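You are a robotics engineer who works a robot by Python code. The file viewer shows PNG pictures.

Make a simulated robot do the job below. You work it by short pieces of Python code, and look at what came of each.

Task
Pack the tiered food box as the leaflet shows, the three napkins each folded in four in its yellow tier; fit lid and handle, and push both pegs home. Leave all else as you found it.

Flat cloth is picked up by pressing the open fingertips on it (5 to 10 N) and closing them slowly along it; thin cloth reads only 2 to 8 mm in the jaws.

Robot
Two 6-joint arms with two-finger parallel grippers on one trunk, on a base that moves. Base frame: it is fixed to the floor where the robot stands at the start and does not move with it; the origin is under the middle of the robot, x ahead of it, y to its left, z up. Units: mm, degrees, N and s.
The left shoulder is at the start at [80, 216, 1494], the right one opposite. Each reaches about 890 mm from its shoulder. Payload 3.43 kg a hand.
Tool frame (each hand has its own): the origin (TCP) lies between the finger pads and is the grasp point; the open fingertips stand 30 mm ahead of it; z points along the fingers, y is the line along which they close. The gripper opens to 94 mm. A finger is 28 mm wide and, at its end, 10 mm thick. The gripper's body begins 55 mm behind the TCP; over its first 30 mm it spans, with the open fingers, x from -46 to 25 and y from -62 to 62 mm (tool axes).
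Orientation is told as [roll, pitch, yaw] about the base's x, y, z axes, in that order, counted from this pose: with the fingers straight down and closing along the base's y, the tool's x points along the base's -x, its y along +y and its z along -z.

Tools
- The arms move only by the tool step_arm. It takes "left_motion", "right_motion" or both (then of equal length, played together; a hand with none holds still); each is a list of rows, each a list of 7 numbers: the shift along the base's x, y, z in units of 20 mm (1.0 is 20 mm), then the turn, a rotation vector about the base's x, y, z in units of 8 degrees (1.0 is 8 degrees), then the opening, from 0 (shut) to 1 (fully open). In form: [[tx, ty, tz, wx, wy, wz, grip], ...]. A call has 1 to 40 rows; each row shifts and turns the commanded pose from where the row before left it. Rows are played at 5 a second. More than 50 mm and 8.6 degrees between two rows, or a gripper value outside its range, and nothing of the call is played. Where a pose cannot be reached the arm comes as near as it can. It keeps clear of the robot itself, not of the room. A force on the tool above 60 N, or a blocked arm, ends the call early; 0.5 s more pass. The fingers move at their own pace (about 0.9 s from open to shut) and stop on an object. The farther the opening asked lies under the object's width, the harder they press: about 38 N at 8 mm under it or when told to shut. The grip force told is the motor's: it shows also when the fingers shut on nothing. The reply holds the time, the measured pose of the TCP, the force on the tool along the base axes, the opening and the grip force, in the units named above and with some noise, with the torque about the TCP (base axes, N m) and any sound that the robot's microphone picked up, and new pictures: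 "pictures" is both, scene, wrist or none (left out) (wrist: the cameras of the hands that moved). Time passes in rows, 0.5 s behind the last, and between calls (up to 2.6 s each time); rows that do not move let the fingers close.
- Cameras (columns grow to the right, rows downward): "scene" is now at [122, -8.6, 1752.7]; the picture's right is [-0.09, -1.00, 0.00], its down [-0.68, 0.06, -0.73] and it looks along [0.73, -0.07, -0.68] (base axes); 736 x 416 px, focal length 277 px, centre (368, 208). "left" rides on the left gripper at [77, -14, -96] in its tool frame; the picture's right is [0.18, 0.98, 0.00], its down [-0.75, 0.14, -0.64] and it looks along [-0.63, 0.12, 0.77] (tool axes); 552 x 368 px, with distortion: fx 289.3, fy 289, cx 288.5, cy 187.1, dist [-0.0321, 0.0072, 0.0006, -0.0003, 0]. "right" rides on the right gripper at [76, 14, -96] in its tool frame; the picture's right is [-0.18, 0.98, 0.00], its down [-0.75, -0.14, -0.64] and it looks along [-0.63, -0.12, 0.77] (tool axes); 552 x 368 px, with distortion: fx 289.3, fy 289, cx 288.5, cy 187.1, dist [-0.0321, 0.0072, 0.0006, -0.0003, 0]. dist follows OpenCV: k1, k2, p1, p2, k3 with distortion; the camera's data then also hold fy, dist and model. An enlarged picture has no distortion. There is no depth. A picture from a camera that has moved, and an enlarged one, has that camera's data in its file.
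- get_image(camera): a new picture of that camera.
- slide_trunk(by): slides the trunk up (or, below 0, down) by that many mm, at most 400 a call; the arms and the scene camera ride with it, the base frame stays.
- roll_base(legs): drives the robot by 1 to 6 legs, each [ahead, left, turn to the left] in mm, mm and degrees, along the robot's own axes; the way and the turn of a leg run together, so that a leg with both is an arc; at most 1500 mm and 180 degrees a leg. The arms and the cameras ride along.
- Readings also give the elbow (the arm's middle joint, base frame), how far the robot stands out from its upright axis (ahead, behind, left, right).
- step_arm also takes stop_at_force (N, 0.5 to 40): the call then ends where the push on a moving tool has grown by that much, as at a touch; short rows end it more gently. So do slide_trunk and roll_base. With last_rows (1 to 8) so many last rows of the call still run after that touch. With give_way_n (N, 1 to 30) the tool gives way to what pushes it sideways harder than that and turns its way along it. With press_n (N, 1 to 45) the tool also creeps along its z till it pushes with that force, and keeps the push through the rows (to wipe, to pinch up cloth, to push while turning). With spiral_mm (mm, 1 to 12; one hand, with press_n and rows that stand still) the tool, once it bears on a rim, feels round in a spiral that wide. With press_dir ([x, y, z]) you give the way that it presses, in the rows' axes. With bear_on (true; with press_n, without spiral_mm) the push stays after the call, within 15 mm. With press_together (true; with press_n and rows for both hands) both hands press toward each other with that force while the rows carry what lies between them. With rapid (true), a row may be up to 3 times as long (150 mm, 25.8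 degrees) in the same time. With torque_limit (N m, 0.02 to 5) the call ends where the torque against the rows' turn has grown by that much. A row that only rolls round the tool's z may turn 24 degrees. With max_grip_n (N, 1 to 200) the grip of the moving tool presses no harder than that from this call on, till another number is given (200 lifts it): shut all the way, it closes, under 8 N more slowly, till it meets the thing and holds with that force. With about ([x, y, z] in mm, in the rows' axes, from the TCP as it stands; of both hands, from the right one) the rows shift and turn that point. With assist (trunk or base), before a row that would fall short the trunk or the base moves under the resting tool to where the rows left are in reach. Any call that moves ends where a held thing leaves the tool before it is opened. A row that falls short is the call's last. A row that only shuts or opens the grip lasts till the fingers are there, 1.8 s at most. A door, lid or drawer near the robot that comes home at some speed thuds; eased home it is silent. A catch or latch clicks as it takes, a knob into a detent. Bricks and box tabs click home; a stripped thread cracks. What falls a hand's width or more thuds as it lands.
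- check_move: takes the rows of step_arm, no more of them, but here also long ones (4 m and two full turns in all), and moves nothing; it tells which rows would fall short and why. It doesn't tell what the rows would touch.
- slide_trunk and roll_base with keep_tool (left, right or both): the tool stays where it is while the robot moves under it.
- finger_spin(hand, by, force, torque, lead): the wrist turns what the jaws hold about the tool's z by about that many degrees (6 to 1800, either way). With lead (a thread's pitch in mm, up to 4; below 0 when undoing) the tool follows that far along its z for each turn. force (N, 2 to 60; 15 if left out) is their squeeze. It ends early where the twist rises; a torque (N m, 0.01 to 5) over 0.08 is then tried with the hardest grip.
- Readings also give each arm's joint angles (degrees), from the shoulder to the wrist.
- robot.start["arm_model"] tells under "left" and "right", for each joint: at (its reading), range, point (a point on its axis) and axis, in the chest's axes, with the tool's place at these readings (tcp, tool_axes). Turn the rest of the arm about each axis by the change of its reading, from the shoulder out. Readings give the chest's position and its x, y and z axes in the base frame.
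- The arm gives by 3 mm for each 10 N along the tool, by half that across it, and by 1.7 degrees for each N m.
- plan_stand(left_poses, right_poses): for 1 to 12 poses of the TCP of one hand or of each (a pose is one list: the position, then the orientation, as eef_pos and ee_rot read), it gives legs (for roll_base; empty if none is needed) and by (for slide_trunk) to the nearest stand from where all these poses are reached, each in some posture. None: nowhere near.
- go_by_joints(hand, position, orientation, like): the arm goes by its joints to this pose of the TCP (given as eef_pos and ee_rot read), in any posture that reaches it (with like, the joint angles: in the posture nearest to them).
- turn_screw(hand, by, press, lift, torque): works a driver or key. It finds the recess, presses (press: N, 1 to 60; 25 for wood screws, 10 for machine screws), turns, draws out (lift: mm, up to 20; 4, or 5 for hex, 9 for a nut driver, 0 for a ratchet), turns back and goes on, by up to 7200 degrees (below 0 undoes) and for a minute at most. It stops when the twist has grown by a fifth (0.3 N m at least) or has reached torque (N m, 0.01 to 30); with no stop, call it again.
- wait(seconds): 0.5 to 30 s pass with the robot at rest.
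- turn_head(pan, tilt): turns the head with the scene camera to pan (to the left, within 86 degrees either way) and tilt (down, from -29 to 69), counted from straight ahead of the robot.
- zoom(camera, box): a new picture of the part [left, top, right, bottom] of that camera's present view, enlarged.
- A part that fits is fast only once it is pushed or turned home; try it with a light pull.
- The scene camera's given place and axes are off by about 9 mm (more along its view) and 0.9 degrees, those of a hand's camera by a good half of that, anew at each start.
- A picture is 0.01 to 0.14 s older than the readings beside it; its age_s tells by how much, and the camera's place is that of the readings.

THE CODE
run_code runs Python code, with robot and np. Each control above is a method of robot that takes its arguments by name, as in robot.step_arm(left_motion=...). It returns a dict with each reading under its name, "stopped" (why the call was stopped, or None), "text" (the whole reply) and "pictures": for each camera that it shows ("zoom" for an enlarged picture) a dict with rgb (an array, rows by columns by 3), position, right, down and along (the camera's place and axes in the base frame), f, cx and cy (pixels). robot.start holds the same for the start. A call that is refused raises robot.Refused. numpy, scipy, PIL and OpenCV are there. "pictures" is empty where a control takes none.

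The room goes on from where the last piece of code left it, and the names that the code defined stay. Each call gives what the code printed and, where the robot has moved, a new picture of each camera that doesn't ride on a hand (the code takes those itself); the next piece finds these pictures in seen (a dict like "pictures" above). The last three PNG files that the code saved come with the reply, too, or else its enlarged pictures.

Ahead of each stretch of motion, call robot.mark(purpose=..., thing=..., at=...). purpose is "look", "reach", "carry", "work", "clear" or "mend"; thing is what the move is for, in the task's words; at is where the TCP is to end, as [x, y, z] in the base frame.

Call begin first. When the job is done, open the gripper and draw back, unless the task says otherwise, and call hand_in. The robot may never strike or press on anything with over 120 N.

Request:
begin()

```text
The code runs in /workdir/runs/start0.
time_s: 0.0
left_eef_pos: [501.3, 26.9, 1057.6]
left_ee_rot: [0.0, 0.0, 0.0]
left_contact_force: [0.0, 0.0, 0.0]
left_ft_torque: [0.0, 0.0, 0.0]
left_grip_width: 94.0
left_grip_force: 0.1
left_joint angles: [-24.1, 19.7, 0.0, 94.8, 0.0, -114.4, 24.1]
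left_elbow: [223.0, 152.0, 1165.0]
right_eef_pos: [364.7, -281.2, 979.5]
right_ee_rot: [0.0, 0.0, 0.0]
right_contact_force: [0.0, 0.0, 0.0]
right_ft_torque: [0.0, 0.0, 0.0]
right_grip_width: 94.0
right_grip_force: 0.1
right_joint angles: [13.0, -9.5, 0.0, 115.9, 0.0, -106.5, -13.0]
right_elbow: [58.0, -210.0, 1130.0]
trunk travel left (down, up): [-825.0, 15.0]
robot x, y, heading: [0.5, 1.7, 0.1]
stands out: [550.0, 330.0, 310.0, 340.0]
chest position: [0.3, -0.1, 1493.7]
chest axes: [[1.0, 0.0, -0.0002], [0.0, 1.0, 0.0], [0.0002, 0.0, 1.0]]
head pan, tilt: [-5.3, 43.2]
at 0 s; pictures: scene
```

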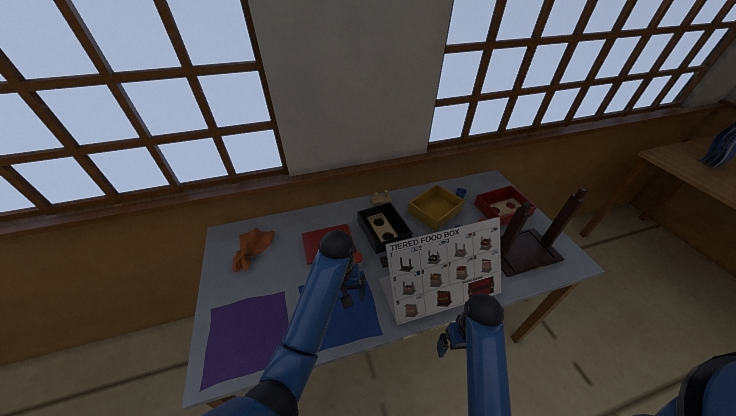

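```python
from PIL import Image
import numpy as np, cv2, json
def sv(p,name,scale=1):
    im=Image.fromarray(p['rgb'])
    if scale!=1: im=im.resize((int(im.width*scale),int(im.height*scale)),Image.LANCZOS)
    im.save(name)
r=robot.zoom(camera='scene',box=[378,212,514,330]); zl=r['pictures']['zoom']; print(zl['rgb'].shape, {k:v for k,v in zl.items() if k!='rgb'}); sv(zl,'a.png')
r=robot.zoom(camera='scene',box=[340,160,610,312]); z2=r['pictures']['zoom']; sv(z2,'b.png')
r=robot.zoom(camera='scene',box=[170,200,430,416]); z3=r['pictures']['zoom']; sv(z3,'c.png')
print(robot.start.keys()); print(robot.start['arm_model'])
```

```text
(416, 736, 3) {'position': array([ 122. ,   -8.6, 1752.7]), 'right': array([-0.0922, -0.9957,  0.    ]), 'down': array([-0.6815,  0.0631, -0.7291]), 'along': array([ 0.726 , -0.0672, -0.6844]), 'f': 977.6, 'cx': 93.0, 'cy': -14.1, 'age_s': 0.031}
dict_keys(['stopped', 'text', 'time_s', 'left_eef_pos', 'left_ee_rot', 'left_contact_force', 'left_ft_torque', 'left_grip_width', 'left_grip_force', 'left_joint angles', 'left_elbow', 'right_eef_pos', 'right_ee_rot', 'right_contact_force', 'right_ft_torque', 'right_grip_width', 'right_grip_force', 'right_joint angles', 'right_elbow', 'trunk travel left (down, up)', 'robot x, y, heading', 'stands out', 'chest position', 'chest axes', 'head pan, tilt', 'pictures', 'arm_model'])
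{'left': {'at': [-24.12, 19.67, 0.0, 94.79, 0.02, -114.4, 24.11], 'range': [[-107.0, 107.0], [-66.0, 124.0], [0.0, 0.0], [2.0, 147.0], [-164.0, 164.0], [-115.0, 115.0], [-172.0, 172.0]], 'point': [[79.7, 215.7, 102.1], [79.7, 215.7, 0.2], [113.2, 200.7, -102.2], [223.0, 151.6, -328.6], [321.4, 107.5, -320.2], [500.7, 27.2, -230.7], [500.8, 27.1, -300.7]], 'axis': [[-0.0002, 0.0, 1.0], [-0.4087, -0.9127, 0.0], [0.0, 0.0, 0.0], [-0.4087, -0.9127, 0.0], [-0.8307, 0.3719, -0.4143], [-0.4088, -0.9126, 0.0003], [-0.0011, 0.0008, 1.0]], 'slides': [False, False, False, False, False, False, False], 'tcp': [501.0, 27.0, -435.7], 'tool_axes': [[-1.0, 0.0003, -0.0011], [0.0003, 1.0, -0.0008], [0.0011, -0.0008, -1.0]]}, 'right': {'at': [12.96, -9.45, 0.0, 115.9, -0.01, -106.48, -12.96], 'range': [[-107.0, 107.0], [-66.0, 124.0], [0.0, 0.0], [2.0, 147.0], [-164.0, 164.0], [-115.0, 115.0], [-172.0, 172.0]], 'point': [[79.7, -215.6, 102.1], [79.7, -215.6, 0.2], [62.3, -211.6, -107.0], [57.4, -210.4, -363.4], [162.5, -234.6, -370.1], [364.4, -281.0, -308.9], [364.3, -281.1, -378.9]], 'axis': [[0.0002, 0.0, -1.0], [-0.2242, -0.9745, 0.0], [0.0, 0.0, 0.0], [-0.2242, -0.9745, 0.0], [0.9346, -0.215, 0.2834], [-0.2243, -0.9745, 0.0002], [-0.0003, -0.0001, -1.0]], 'slides': [False, False, False, False, False, False, False], 'tcp': [364.3, -281.1, -513.9], 'tool_axes': [[-1.0, -0.0001, 0.0003], [-0.0001, 1.0, -0.0001], [-0.0003, -0.0001, -1.0]]}}
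at 0 s; pictures: a.png, b.png, c.png
```

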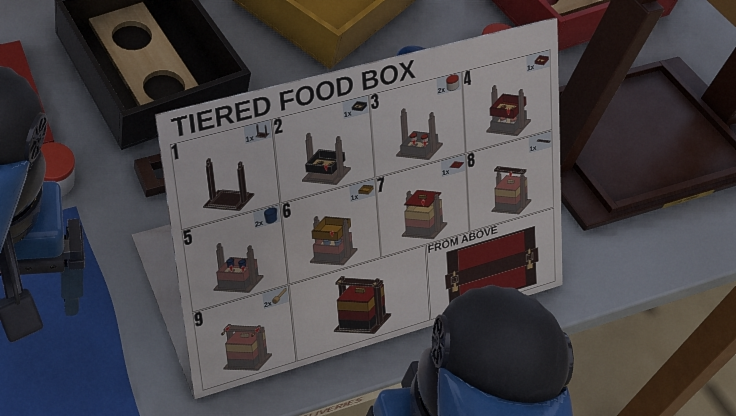

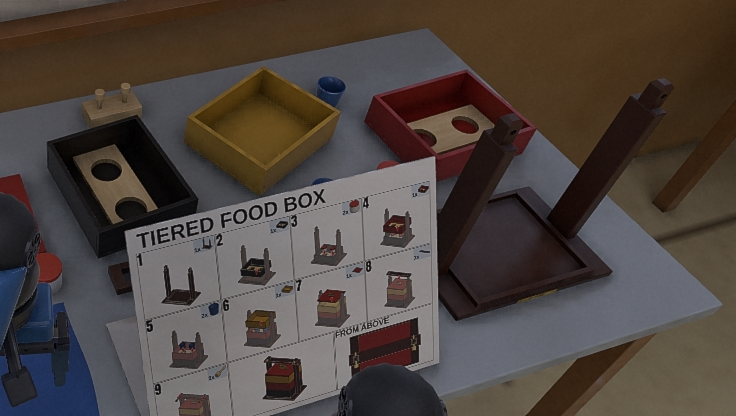

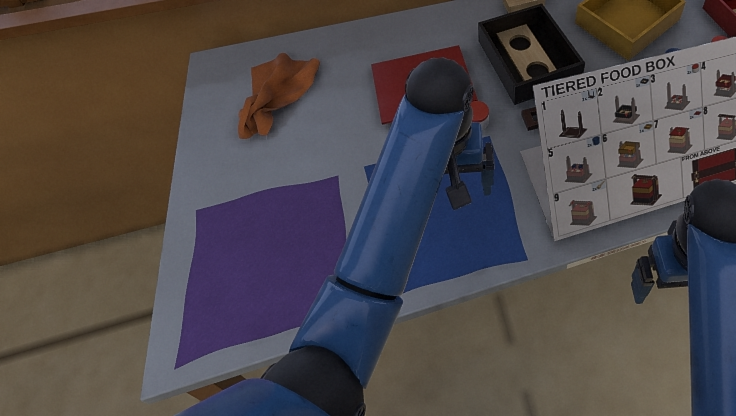

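```python
def bright(a,g=0.7,k=1.25):
    return np.clip(((a/255.)**g)*255*k,0,255).astype(np.uint8)
def zoom(cam,box,name=None,scale=1,b=True):
    r=robot.zoom(camera=cam,box=[float(x) for x in box]); p=r['pictures']['zoom']
    if name:
        a=bright(p['rgb']) if b else p['rgb']
        im=Image.fromarray(a)
        if scale!=1: im=im.resize((int(im.width*scale),int(im.height*scale)),Image.LANCZOS)
        im.save(name)
    return p
p=zoom('scene',[385,232,455,272],'a.png',1.8)
p=zoom('scene',[440,222,510,262],'b.png',1.8)
p=zoom('scene',[388,258,458,298],'c.png',1.8)
```

```text
at 0 s; pictures: a.png, b.png, c.png
```

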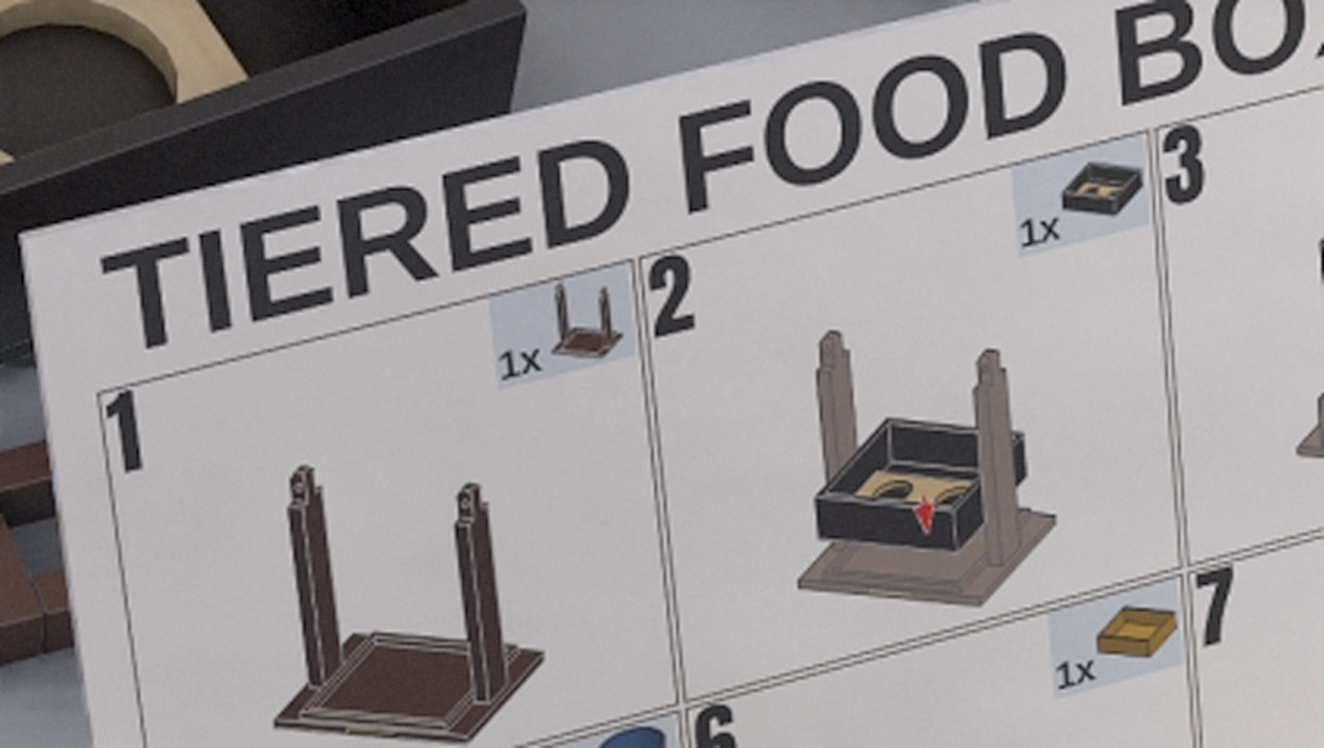

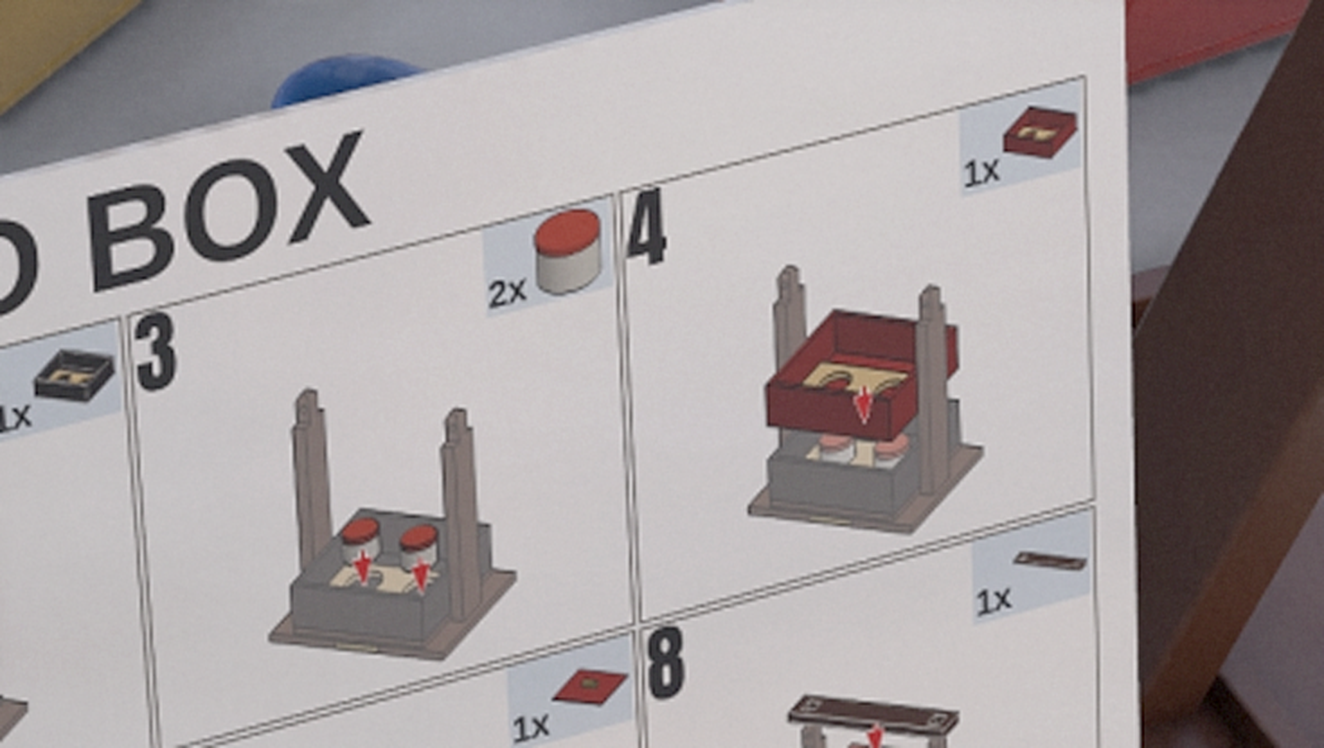

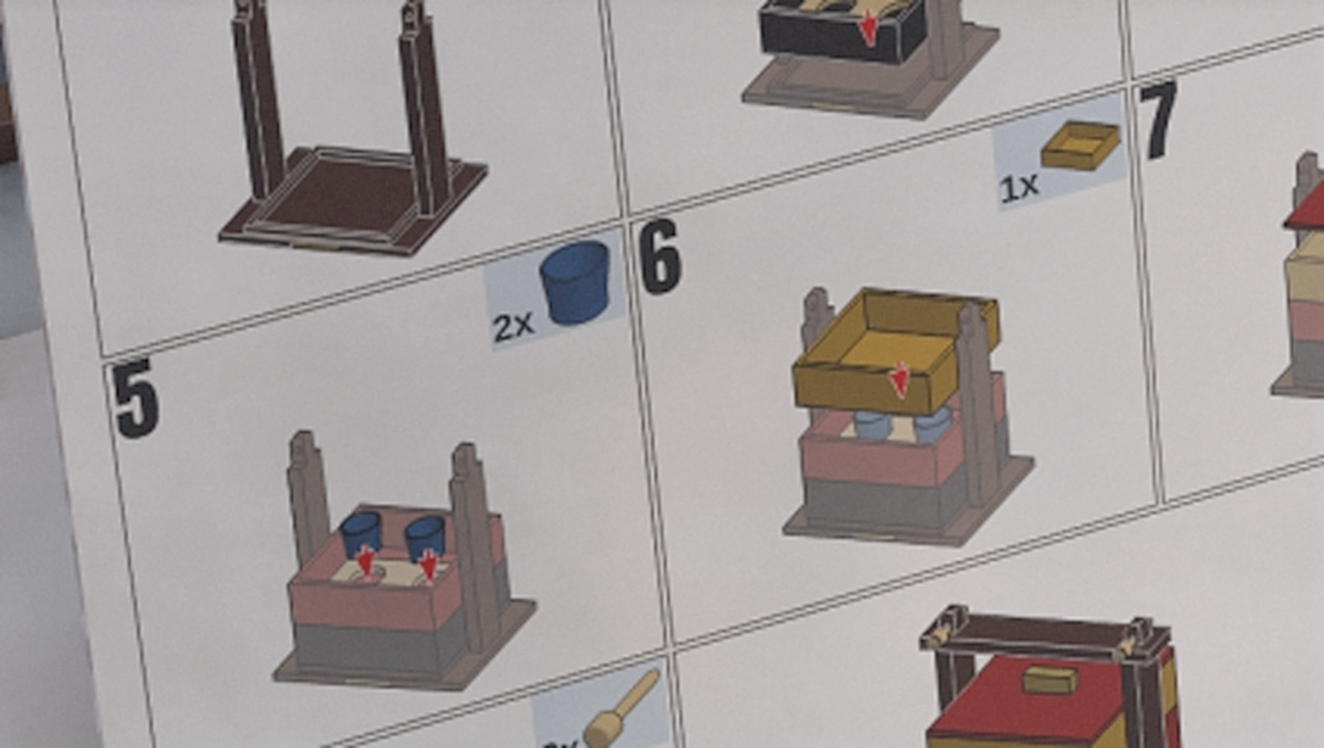

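```python
p=zoom('scene',[440,248,510,288],'a.png',1.8)
p=zoom('scene',[390,282,460,322],'b.png',1.8)
p=zoom('scene',[440,270,510,310],'c.png',1.8)
```

```text
at 0 s; pictures: a.png, b.png, c.png
```

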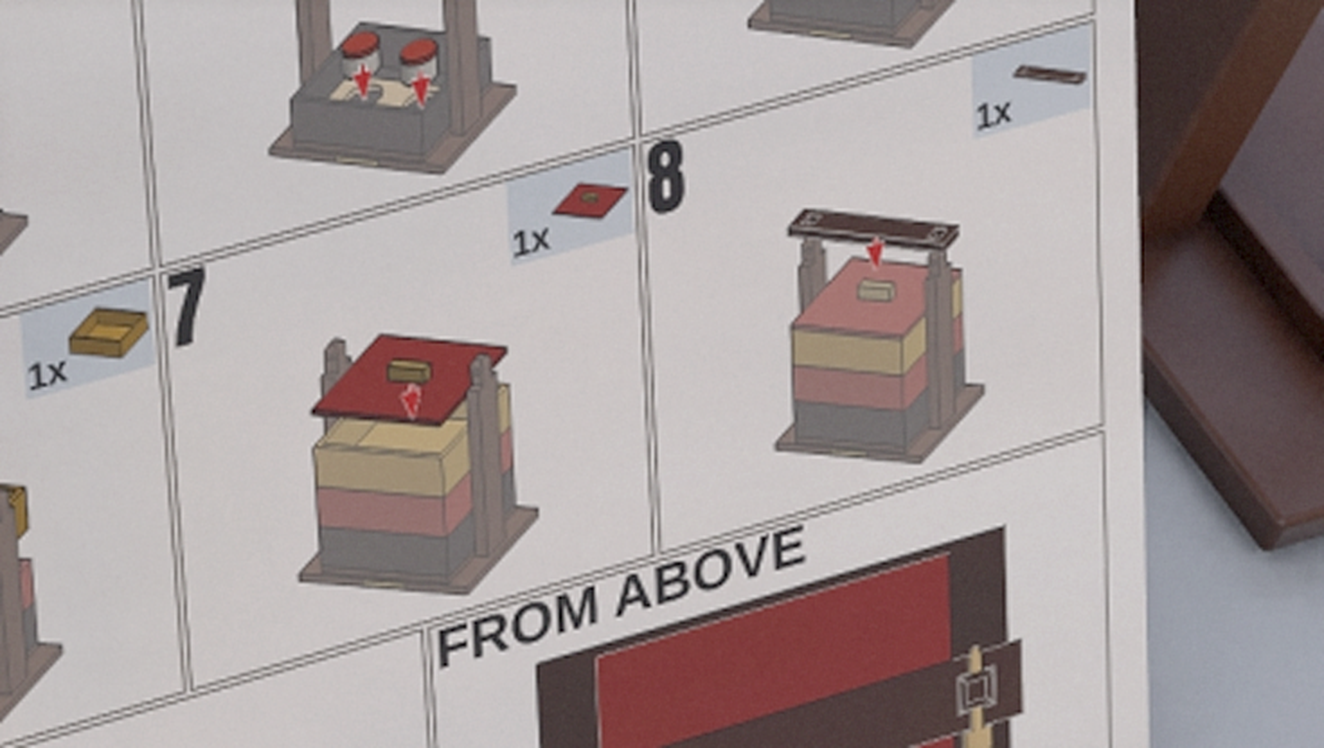

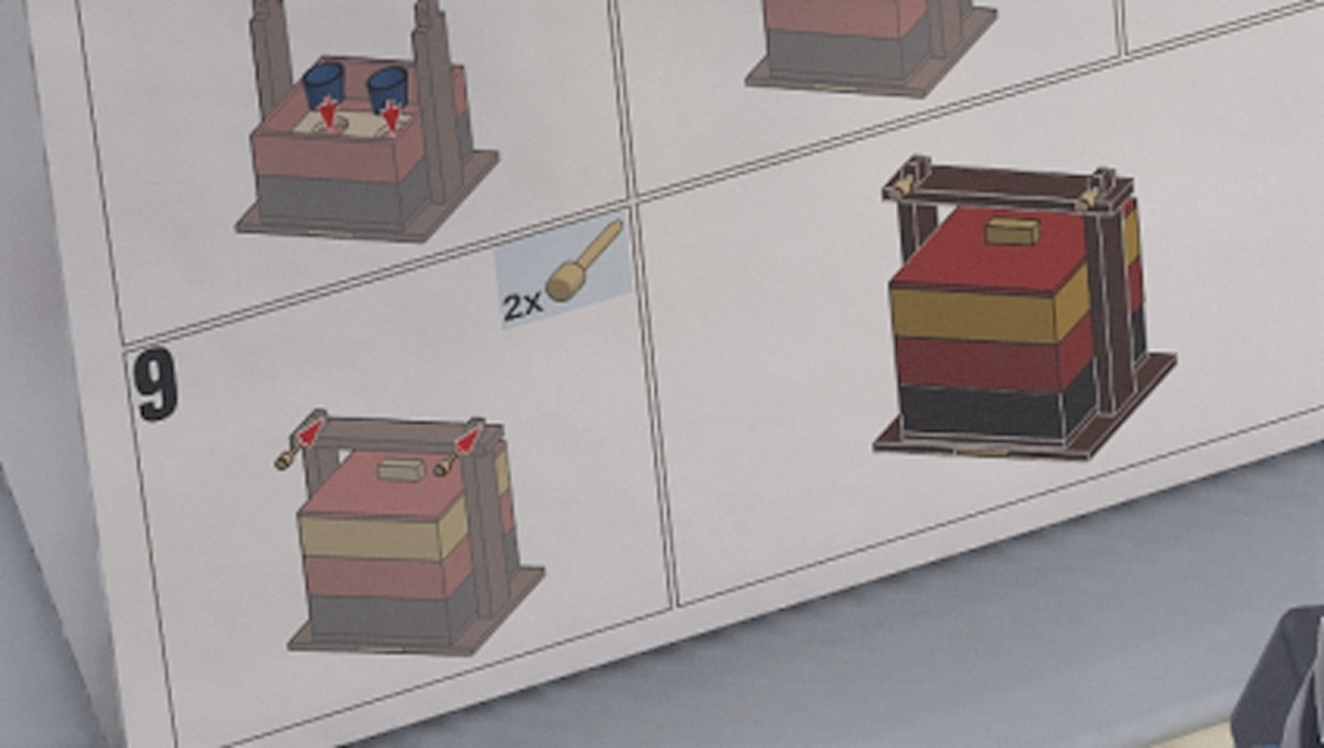

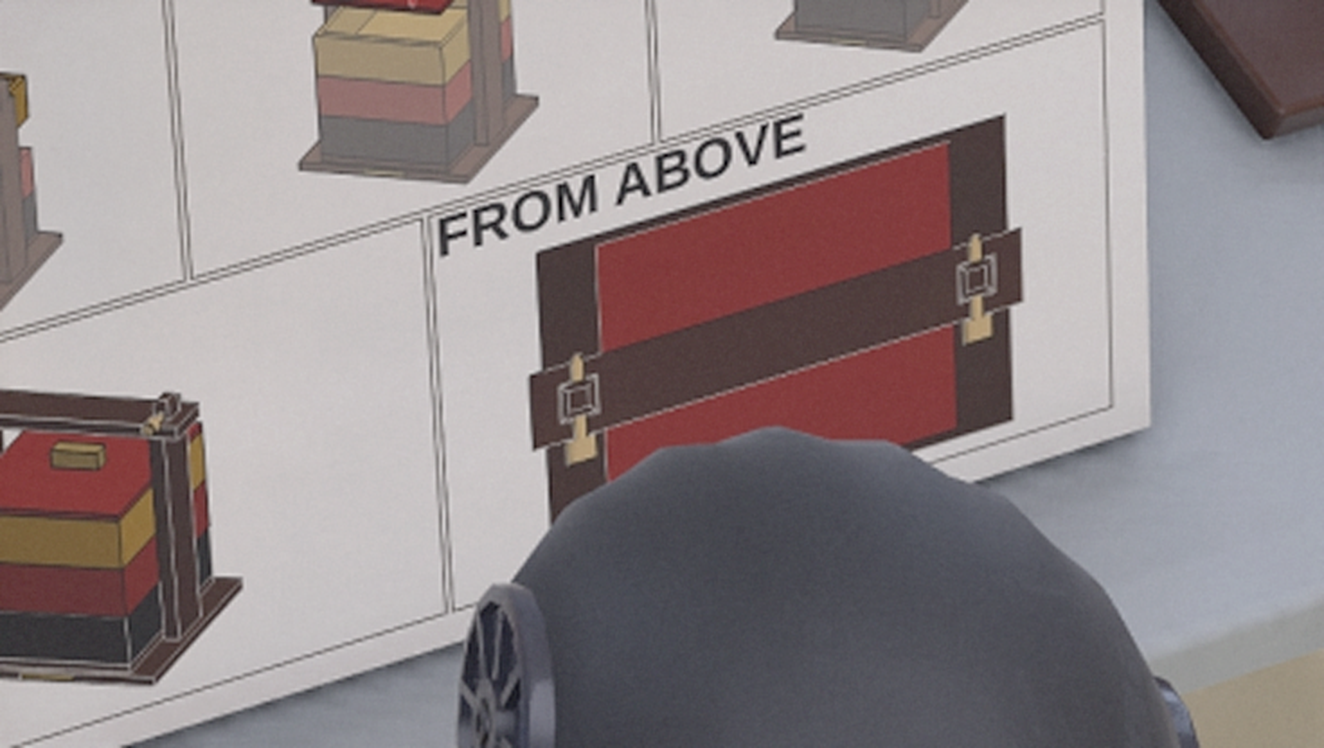

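```python
S0=robot.start['pictures']['scene']
L0=robot.get_image(camera='left')['pictures']['left']; R0=robot.get_image(camera='right')['pictures']['right']
print({k:v for k,v in L0.items() if k!='rgb'})
Image.fromarray(bright(L0['rgb'])).resize((1104,736),Image.LANCZOS).save('a.png')
Image.fromarray(bright(R0['rgb'])).resize((1104,736),Image.LANCZOS).save('b.png')
Zb=zoom('scene',[480,180,610,290],'c.png',1.8)
```

```text
{'position': array([ 425. ,   13.1, 1154.1]), 'right': array([-0.1832,  0.9831, -0.0016]), 'down': array([0.7531, 0.1413, 0.6425]), 'along': array([ 0.6319,  0.1164, -0.7662]), 'f': 289.3, 'cx': 288.5, 'cy': 187.1, 'fy': 289.0, 'dist': array([-0.0321,  0.0072,  0.0006, -0.0003,  0.    ]), 'model': 'radial', 'age_s': 0.04}
at 0 s; pictures: a.png, b.png, c.png
```

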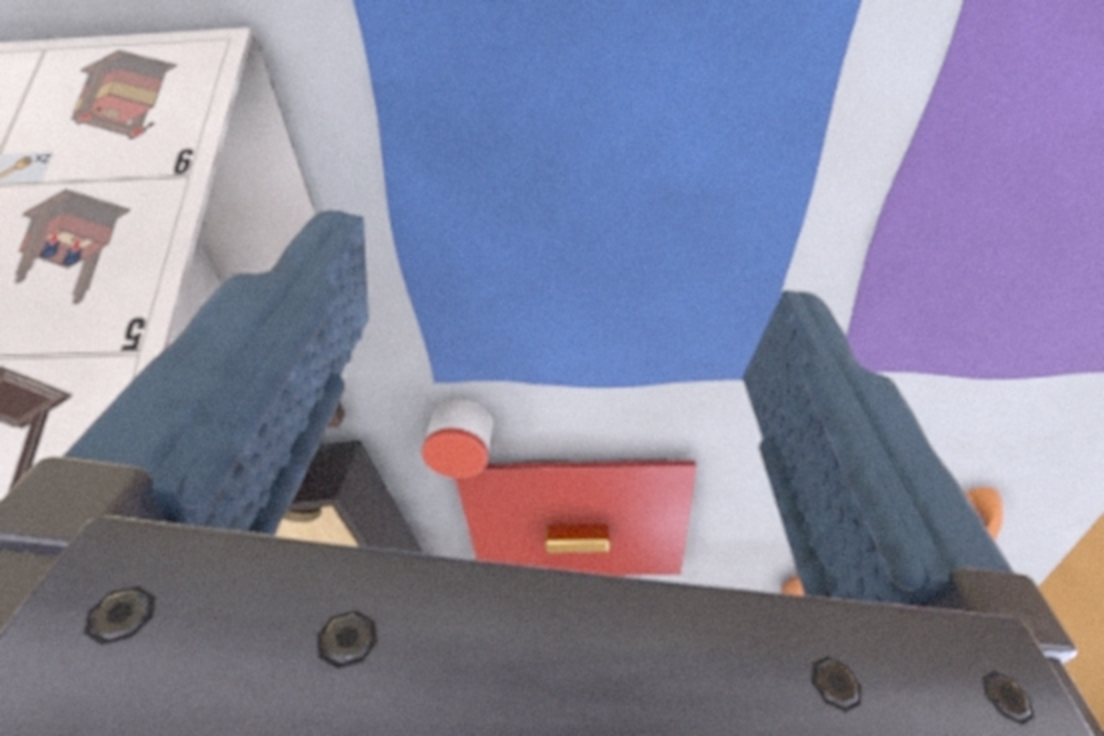

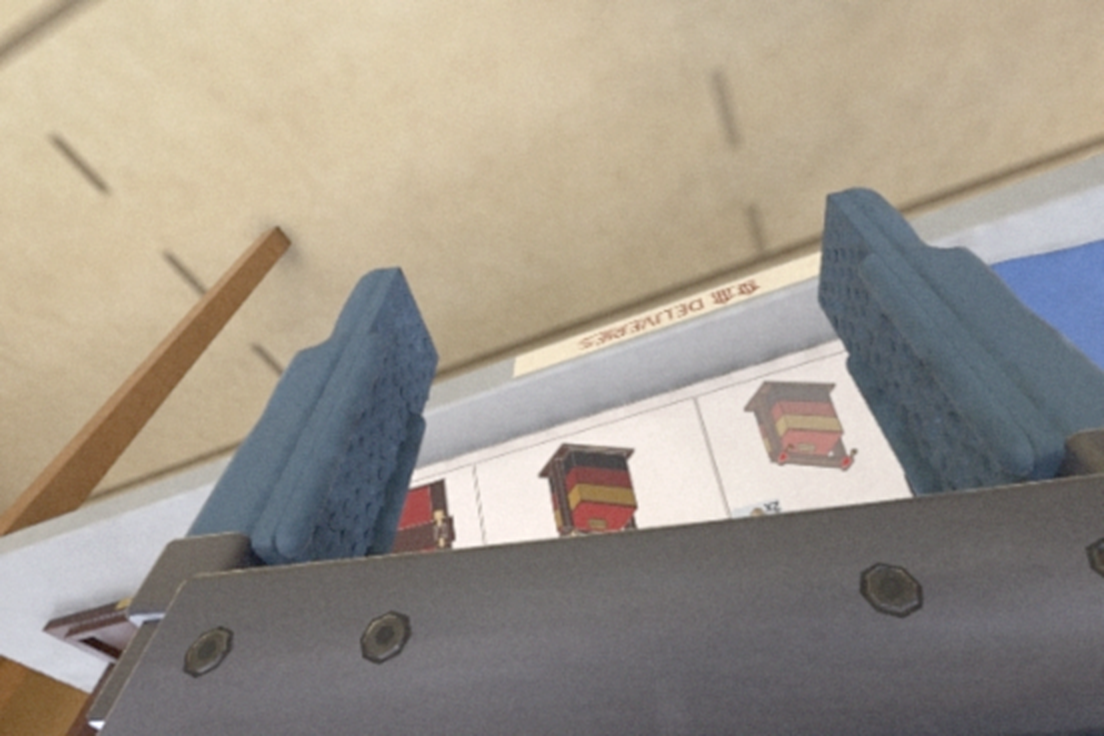

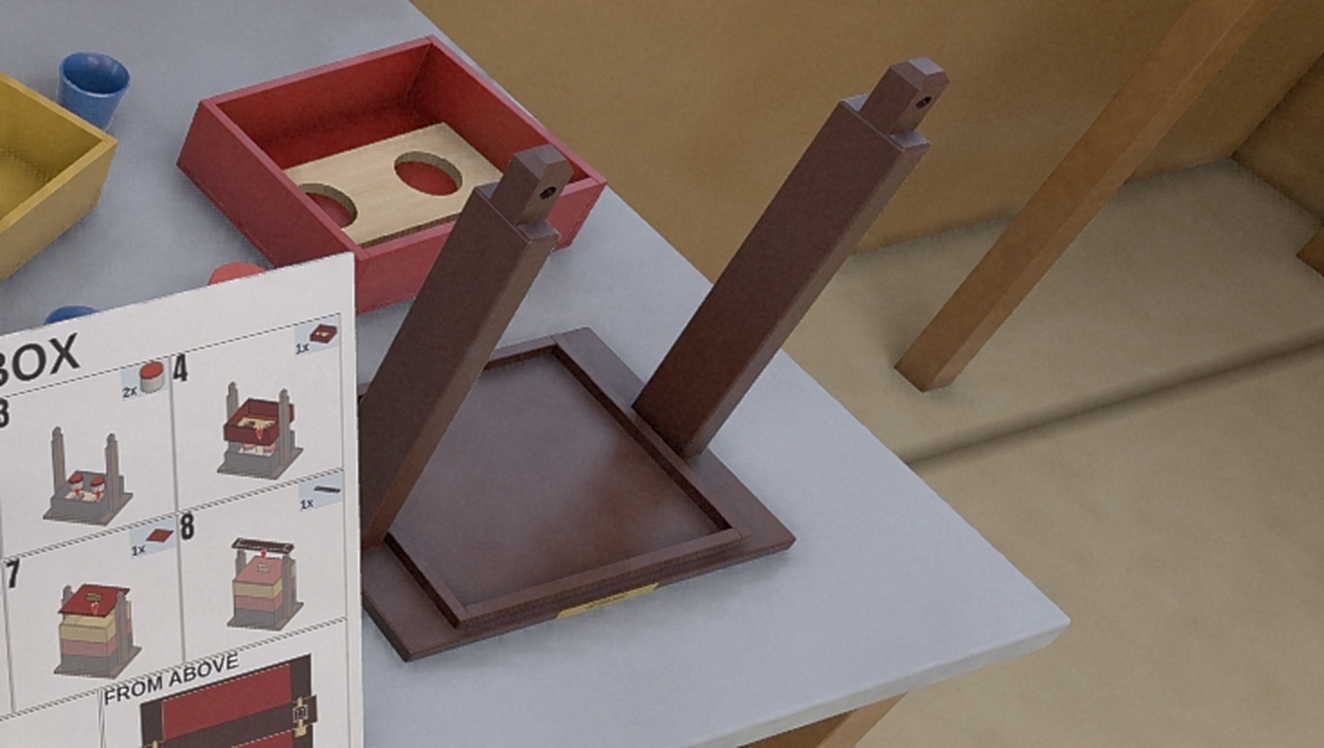

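```python
Zc=zoom('scene',[345,183,455,268],'a.png',1.8)
Zd=zoom('scene',[425,170,545,238],'b.png',1.8)
Ze=zoom('scene',[205,210,385,310],'c.png',1.8)
```

```text
at 0 s; pictures: a.png, b.png, c.png
```

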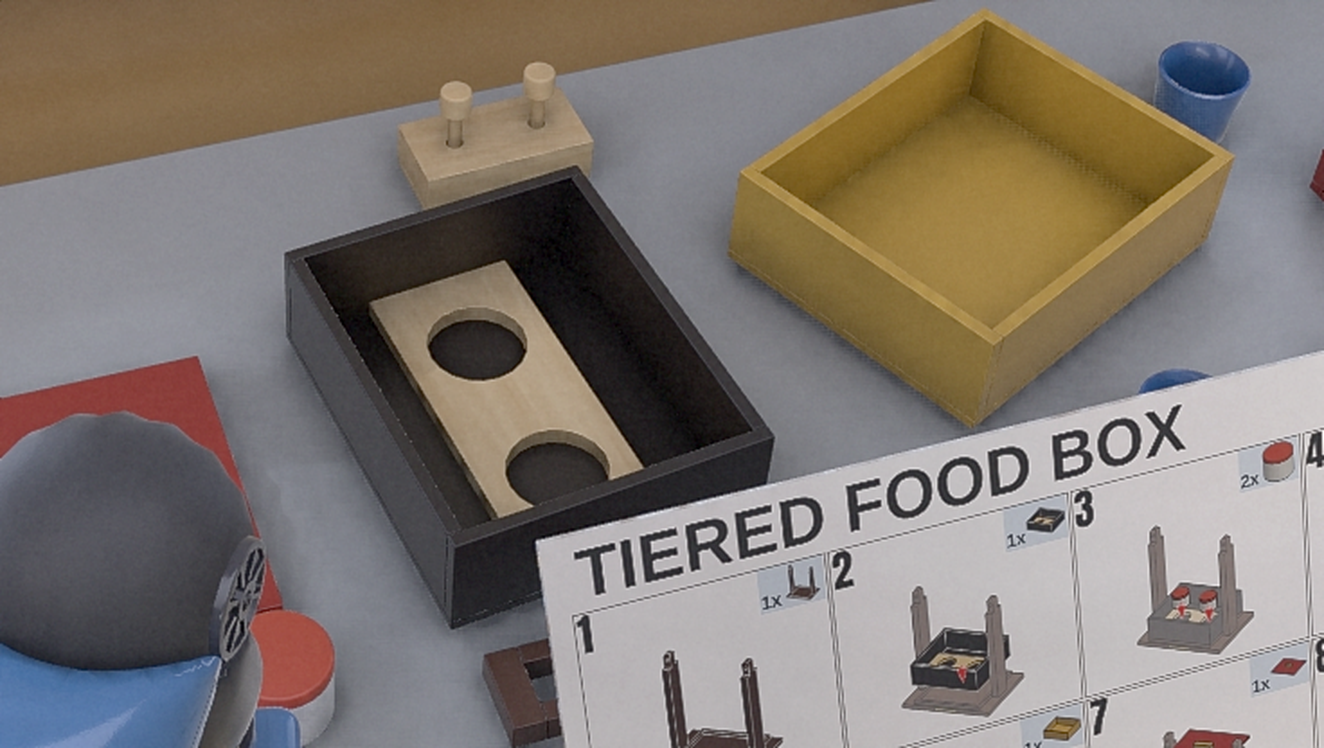

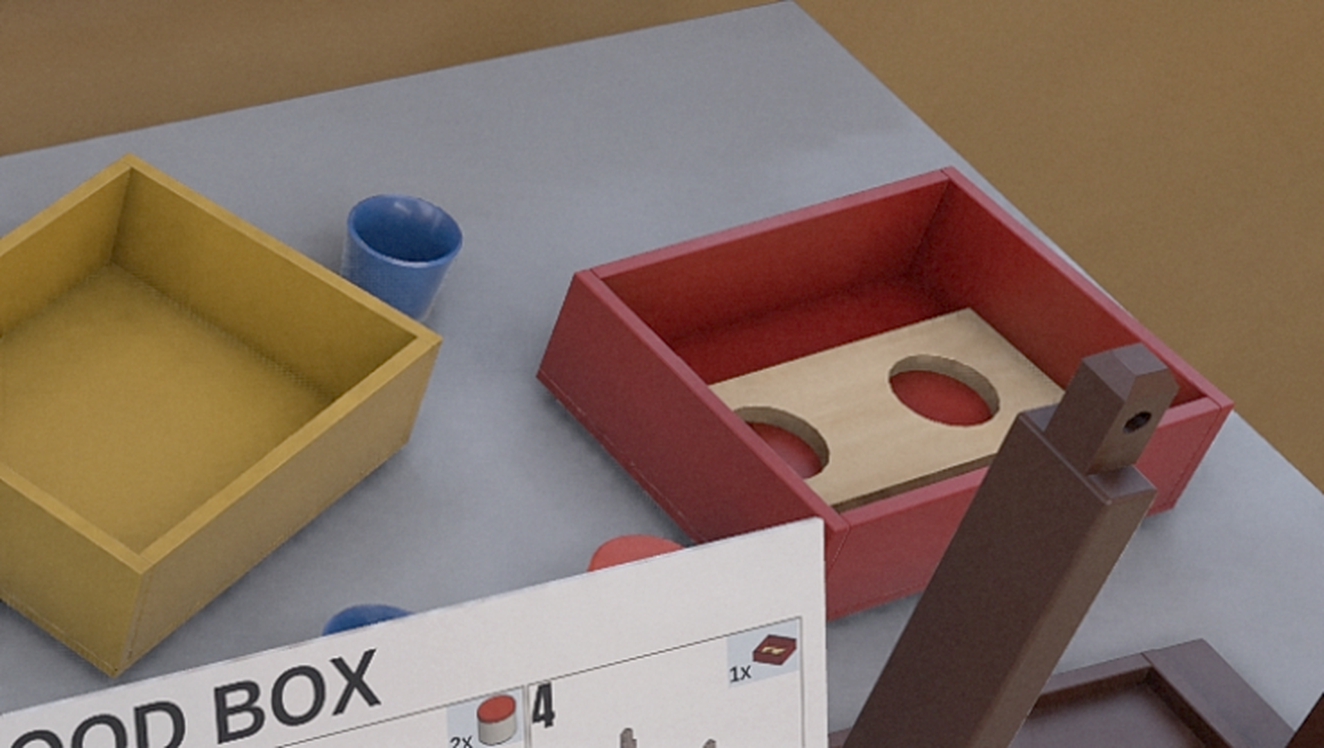

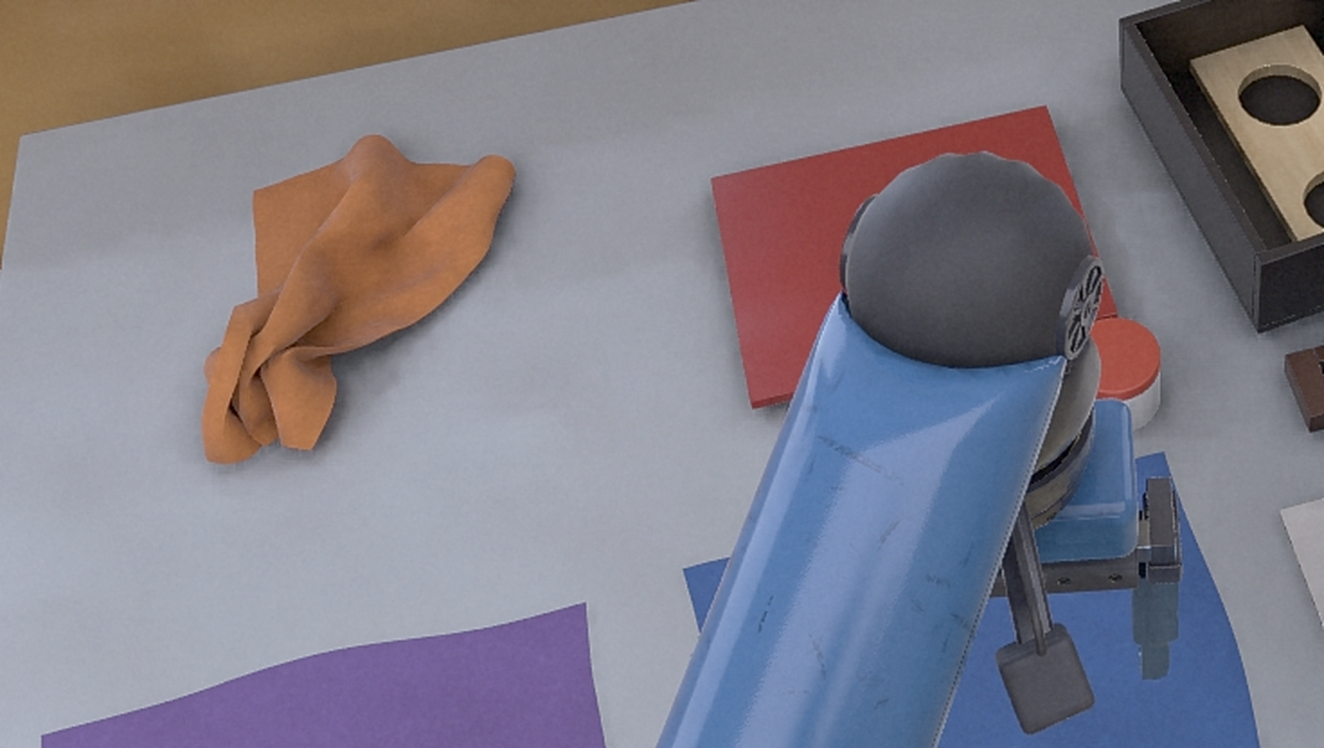

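```python
from scipy.spatial.transform import Rotation as Rot
np.set_printoptions(precision=1,suppress=True,linewidth=160)
def ray(p,u,v,s=1):
    u=(u+0.5)/s-0.5; v=(v+0.5)/s-0.5
    f=p['f']; fy=p.get('fy',f)
    if p.get('dist') is not None:
        K=np.array([[f,0,p['cx']],[0,fy,p['cy']],[0,0,1.]])
        x,y=cv2.undistortPoints(np.array([[[u,v]]],float),K,np.array(p['dist'],float))[0,0]
    else:
        x=(u-p['cx'])/f; y=(v-p['cy'])/fy
    d=np.array(p['along'])+x*np.array(p['right'])+y*np.array(p['down'])
    return np.array(p['position'],float), d/np.linalg.norm(d)
def onz(p,u,v,z,s=1):
    o,d=ray(p,u,v,s); return o+d*(z-o[2])/d[2]
def tri(*rays):
    A=np.zeros((3,3)); b=np.zeros(3)
    for o,d in rays:
        M=np.eye(3)-np.outer(d,d); A+=M; b+=M@o
    x=np.linalg.solve(A,b)
    return x,[round(float(np.linalg.norm((np.eye(3)-np.outer(d,d))@(x-o))),1) for o,d in rays]
def proj(p,X,s=1):
    X=np.atleast_2d(np.array(X,float))-np.array(p['position'])
    z=X@np.array(p['along']); x=X@np.array(p['right'])/z; y=X@np.array(p['down'])/z
    if p.get('dist') is not None:
        k1,k2,p1,p2,k3=p['dist']; r2=x*x+y*y; k=1+k1*r2+k2*r2**2+k3*r2**3
        x,y=x*k+2*p1*x*y+p2*(r2+2*x*x), y*k+p1*(r2+2*y*y)+2*p2*x*y
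    uv=np.stack([p['f']*x+p['cx'],p.get('fy',p['f'])*y+p['cy']],1)
    return (uv+0.5)*s-0.5
print(tri(ray(Ze,1165,452,1.8),ray(L0,434,381,2)))
print(tri(ray(Ze,751,403,1.8),ray(L0,695,462,2)))
print(tri(ray(Ze,1120,355,1.8),ray(L0,454,452,2)))
print(tri(ray(Ze,1259,331,1.8),ray(L0,359,441,2)))
print(tri(ray(zl,195,398),ray(L0,249,28,2)))
```

```text
(array([812.9, -55. , 727.6]), [3.7, 3.7])
(array([811.3, 186.8, 799.2]), [10.6, 10.6])
(array([848.3, -28.4, 781.2]), [0.4, 0.4])
(array([ 858.5, -115.2,  776.6]), [4.0, 4.0])
(array([ 506.3, -136.2,  845.5]), [8.6, 8.6])
at 0 s; pictures: none, as the robot has not moved
```

```python
Zf=zoom('scene',[390,282,460,322])
print(tri(ray(Zb,795,541,1.8),ray(R0,43,630,2)))
print(tri(ray(Zf,673,606,1.8),ray(R0,697,398,2)))
Zg=zoom('scene',[390,300,470,345],'a.png',1.8)
RZ=zoom('right',[150,100,450,300],'b.png',1.8)
print(RZ['rgb'].shape)
for z in (740,760,780):
    print(z,[onz(S0,u,v,z) for u,v in [(183,407),(605,271),(497,170),(208,227)]])
print(onz(S0,517,341,0))
```

```text
(array([ 732.9, -883.2,  812.3]), [2.7, 2.7])
(array([ 550.5, -244.5,  809. ]), [10.3, 10.3])
(372, 552, 3)
740 [array([372.3, 530.1, 740. ]), array([  708.6, -1085.4,   740. ]), array([1467.4, -942.6,  740. ]), array([1132.1,  697. ,  740. ])]
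760 [array([367.3, 519.4, 760. ]), array([  697. , -1064.1,   760. ]), array([1440.8, -924.1,  760. ]), array([1112.2,  683. ,  760. ])]
780 [array([362.4, 508.8, 780. ]), array([  685.4, -1042.9,   780. ]), array([1414.2, -905.7,  780. ]), array([1092.2,  669.1,  780. ])]
[ 714.5 -978.     0. ]
at 0 s; pictures: a.png, b.png
```

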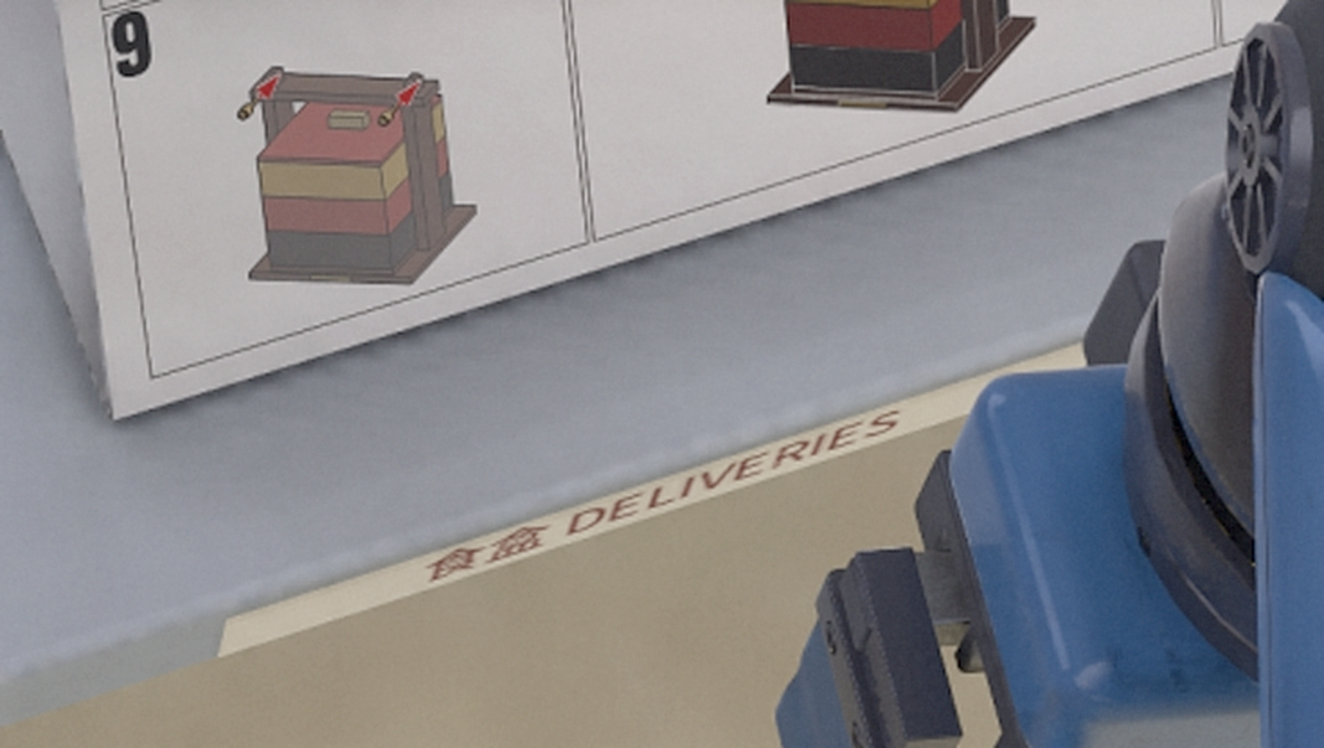

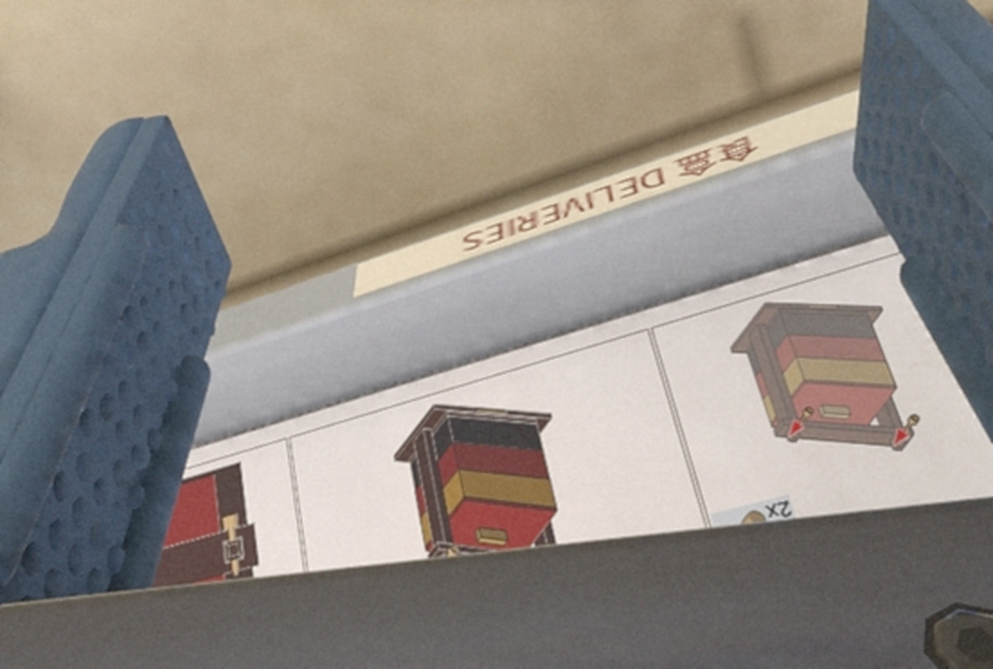

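```python
print(tri(ray(Zg,590,242,1.8),ray(RZ,651,329,1.8)))
print(tri(ray(Zg,897,412,1.8),ray(RZ,464,249,1.8)))
Zh=zoom('scene',[330,265,390,320]); Zi=zoom('scene',[425,320,485,370])
def overlay(p,pts,name,s=1.8,col=(255,0,0),lines=None,b=True):
    a=bright(p['rgb']) if b else p['rgb']
    a=np.array(Image.fromarray(a).resize((int(a.shape[1]*s),int(a.shape[0]*s)),Image.LANCZOS))
    if len(pts):
        for uv in proj(p,pts,s):
            cv2.drawMarker(a,(int(round(uv[0])),int(round(uv[1]))),col,cv2.MARKER_CROSS,9,1)
    for ln in (lines or []):
        uv=proj(p,ln,s); cv2.polylines(a,[np.round(uv*16).astype(np.int32)],False,(0,255,0),1,cv2.LINE_AA,4)
    Image.fromarray(a).save(name)
def tipsw(tcp,w):
    return [np.array(tcp)+[dx,s*(w/2+dy),-30] for s in(-1,1) for dx in(-14,14) for dy in (0,10)]
overlay(Zh,tipsw([501.3,26.9,1057.6],94),'a.png'); overlay(Zi,tipsw([364.7,-281.2,979.5],94),'b.png')
overlay(L0,tipsw([501.3,26.9,1057.6],94),'c.png',2)
```

```text
(array([ 551. , -245.2,  807. ]), [10.1, 10.1])
(array([ 530.6, -315. ,  761.5]), [8.2, 8.2])
at 0 s; pictures: a.png, b.png, c.png
```

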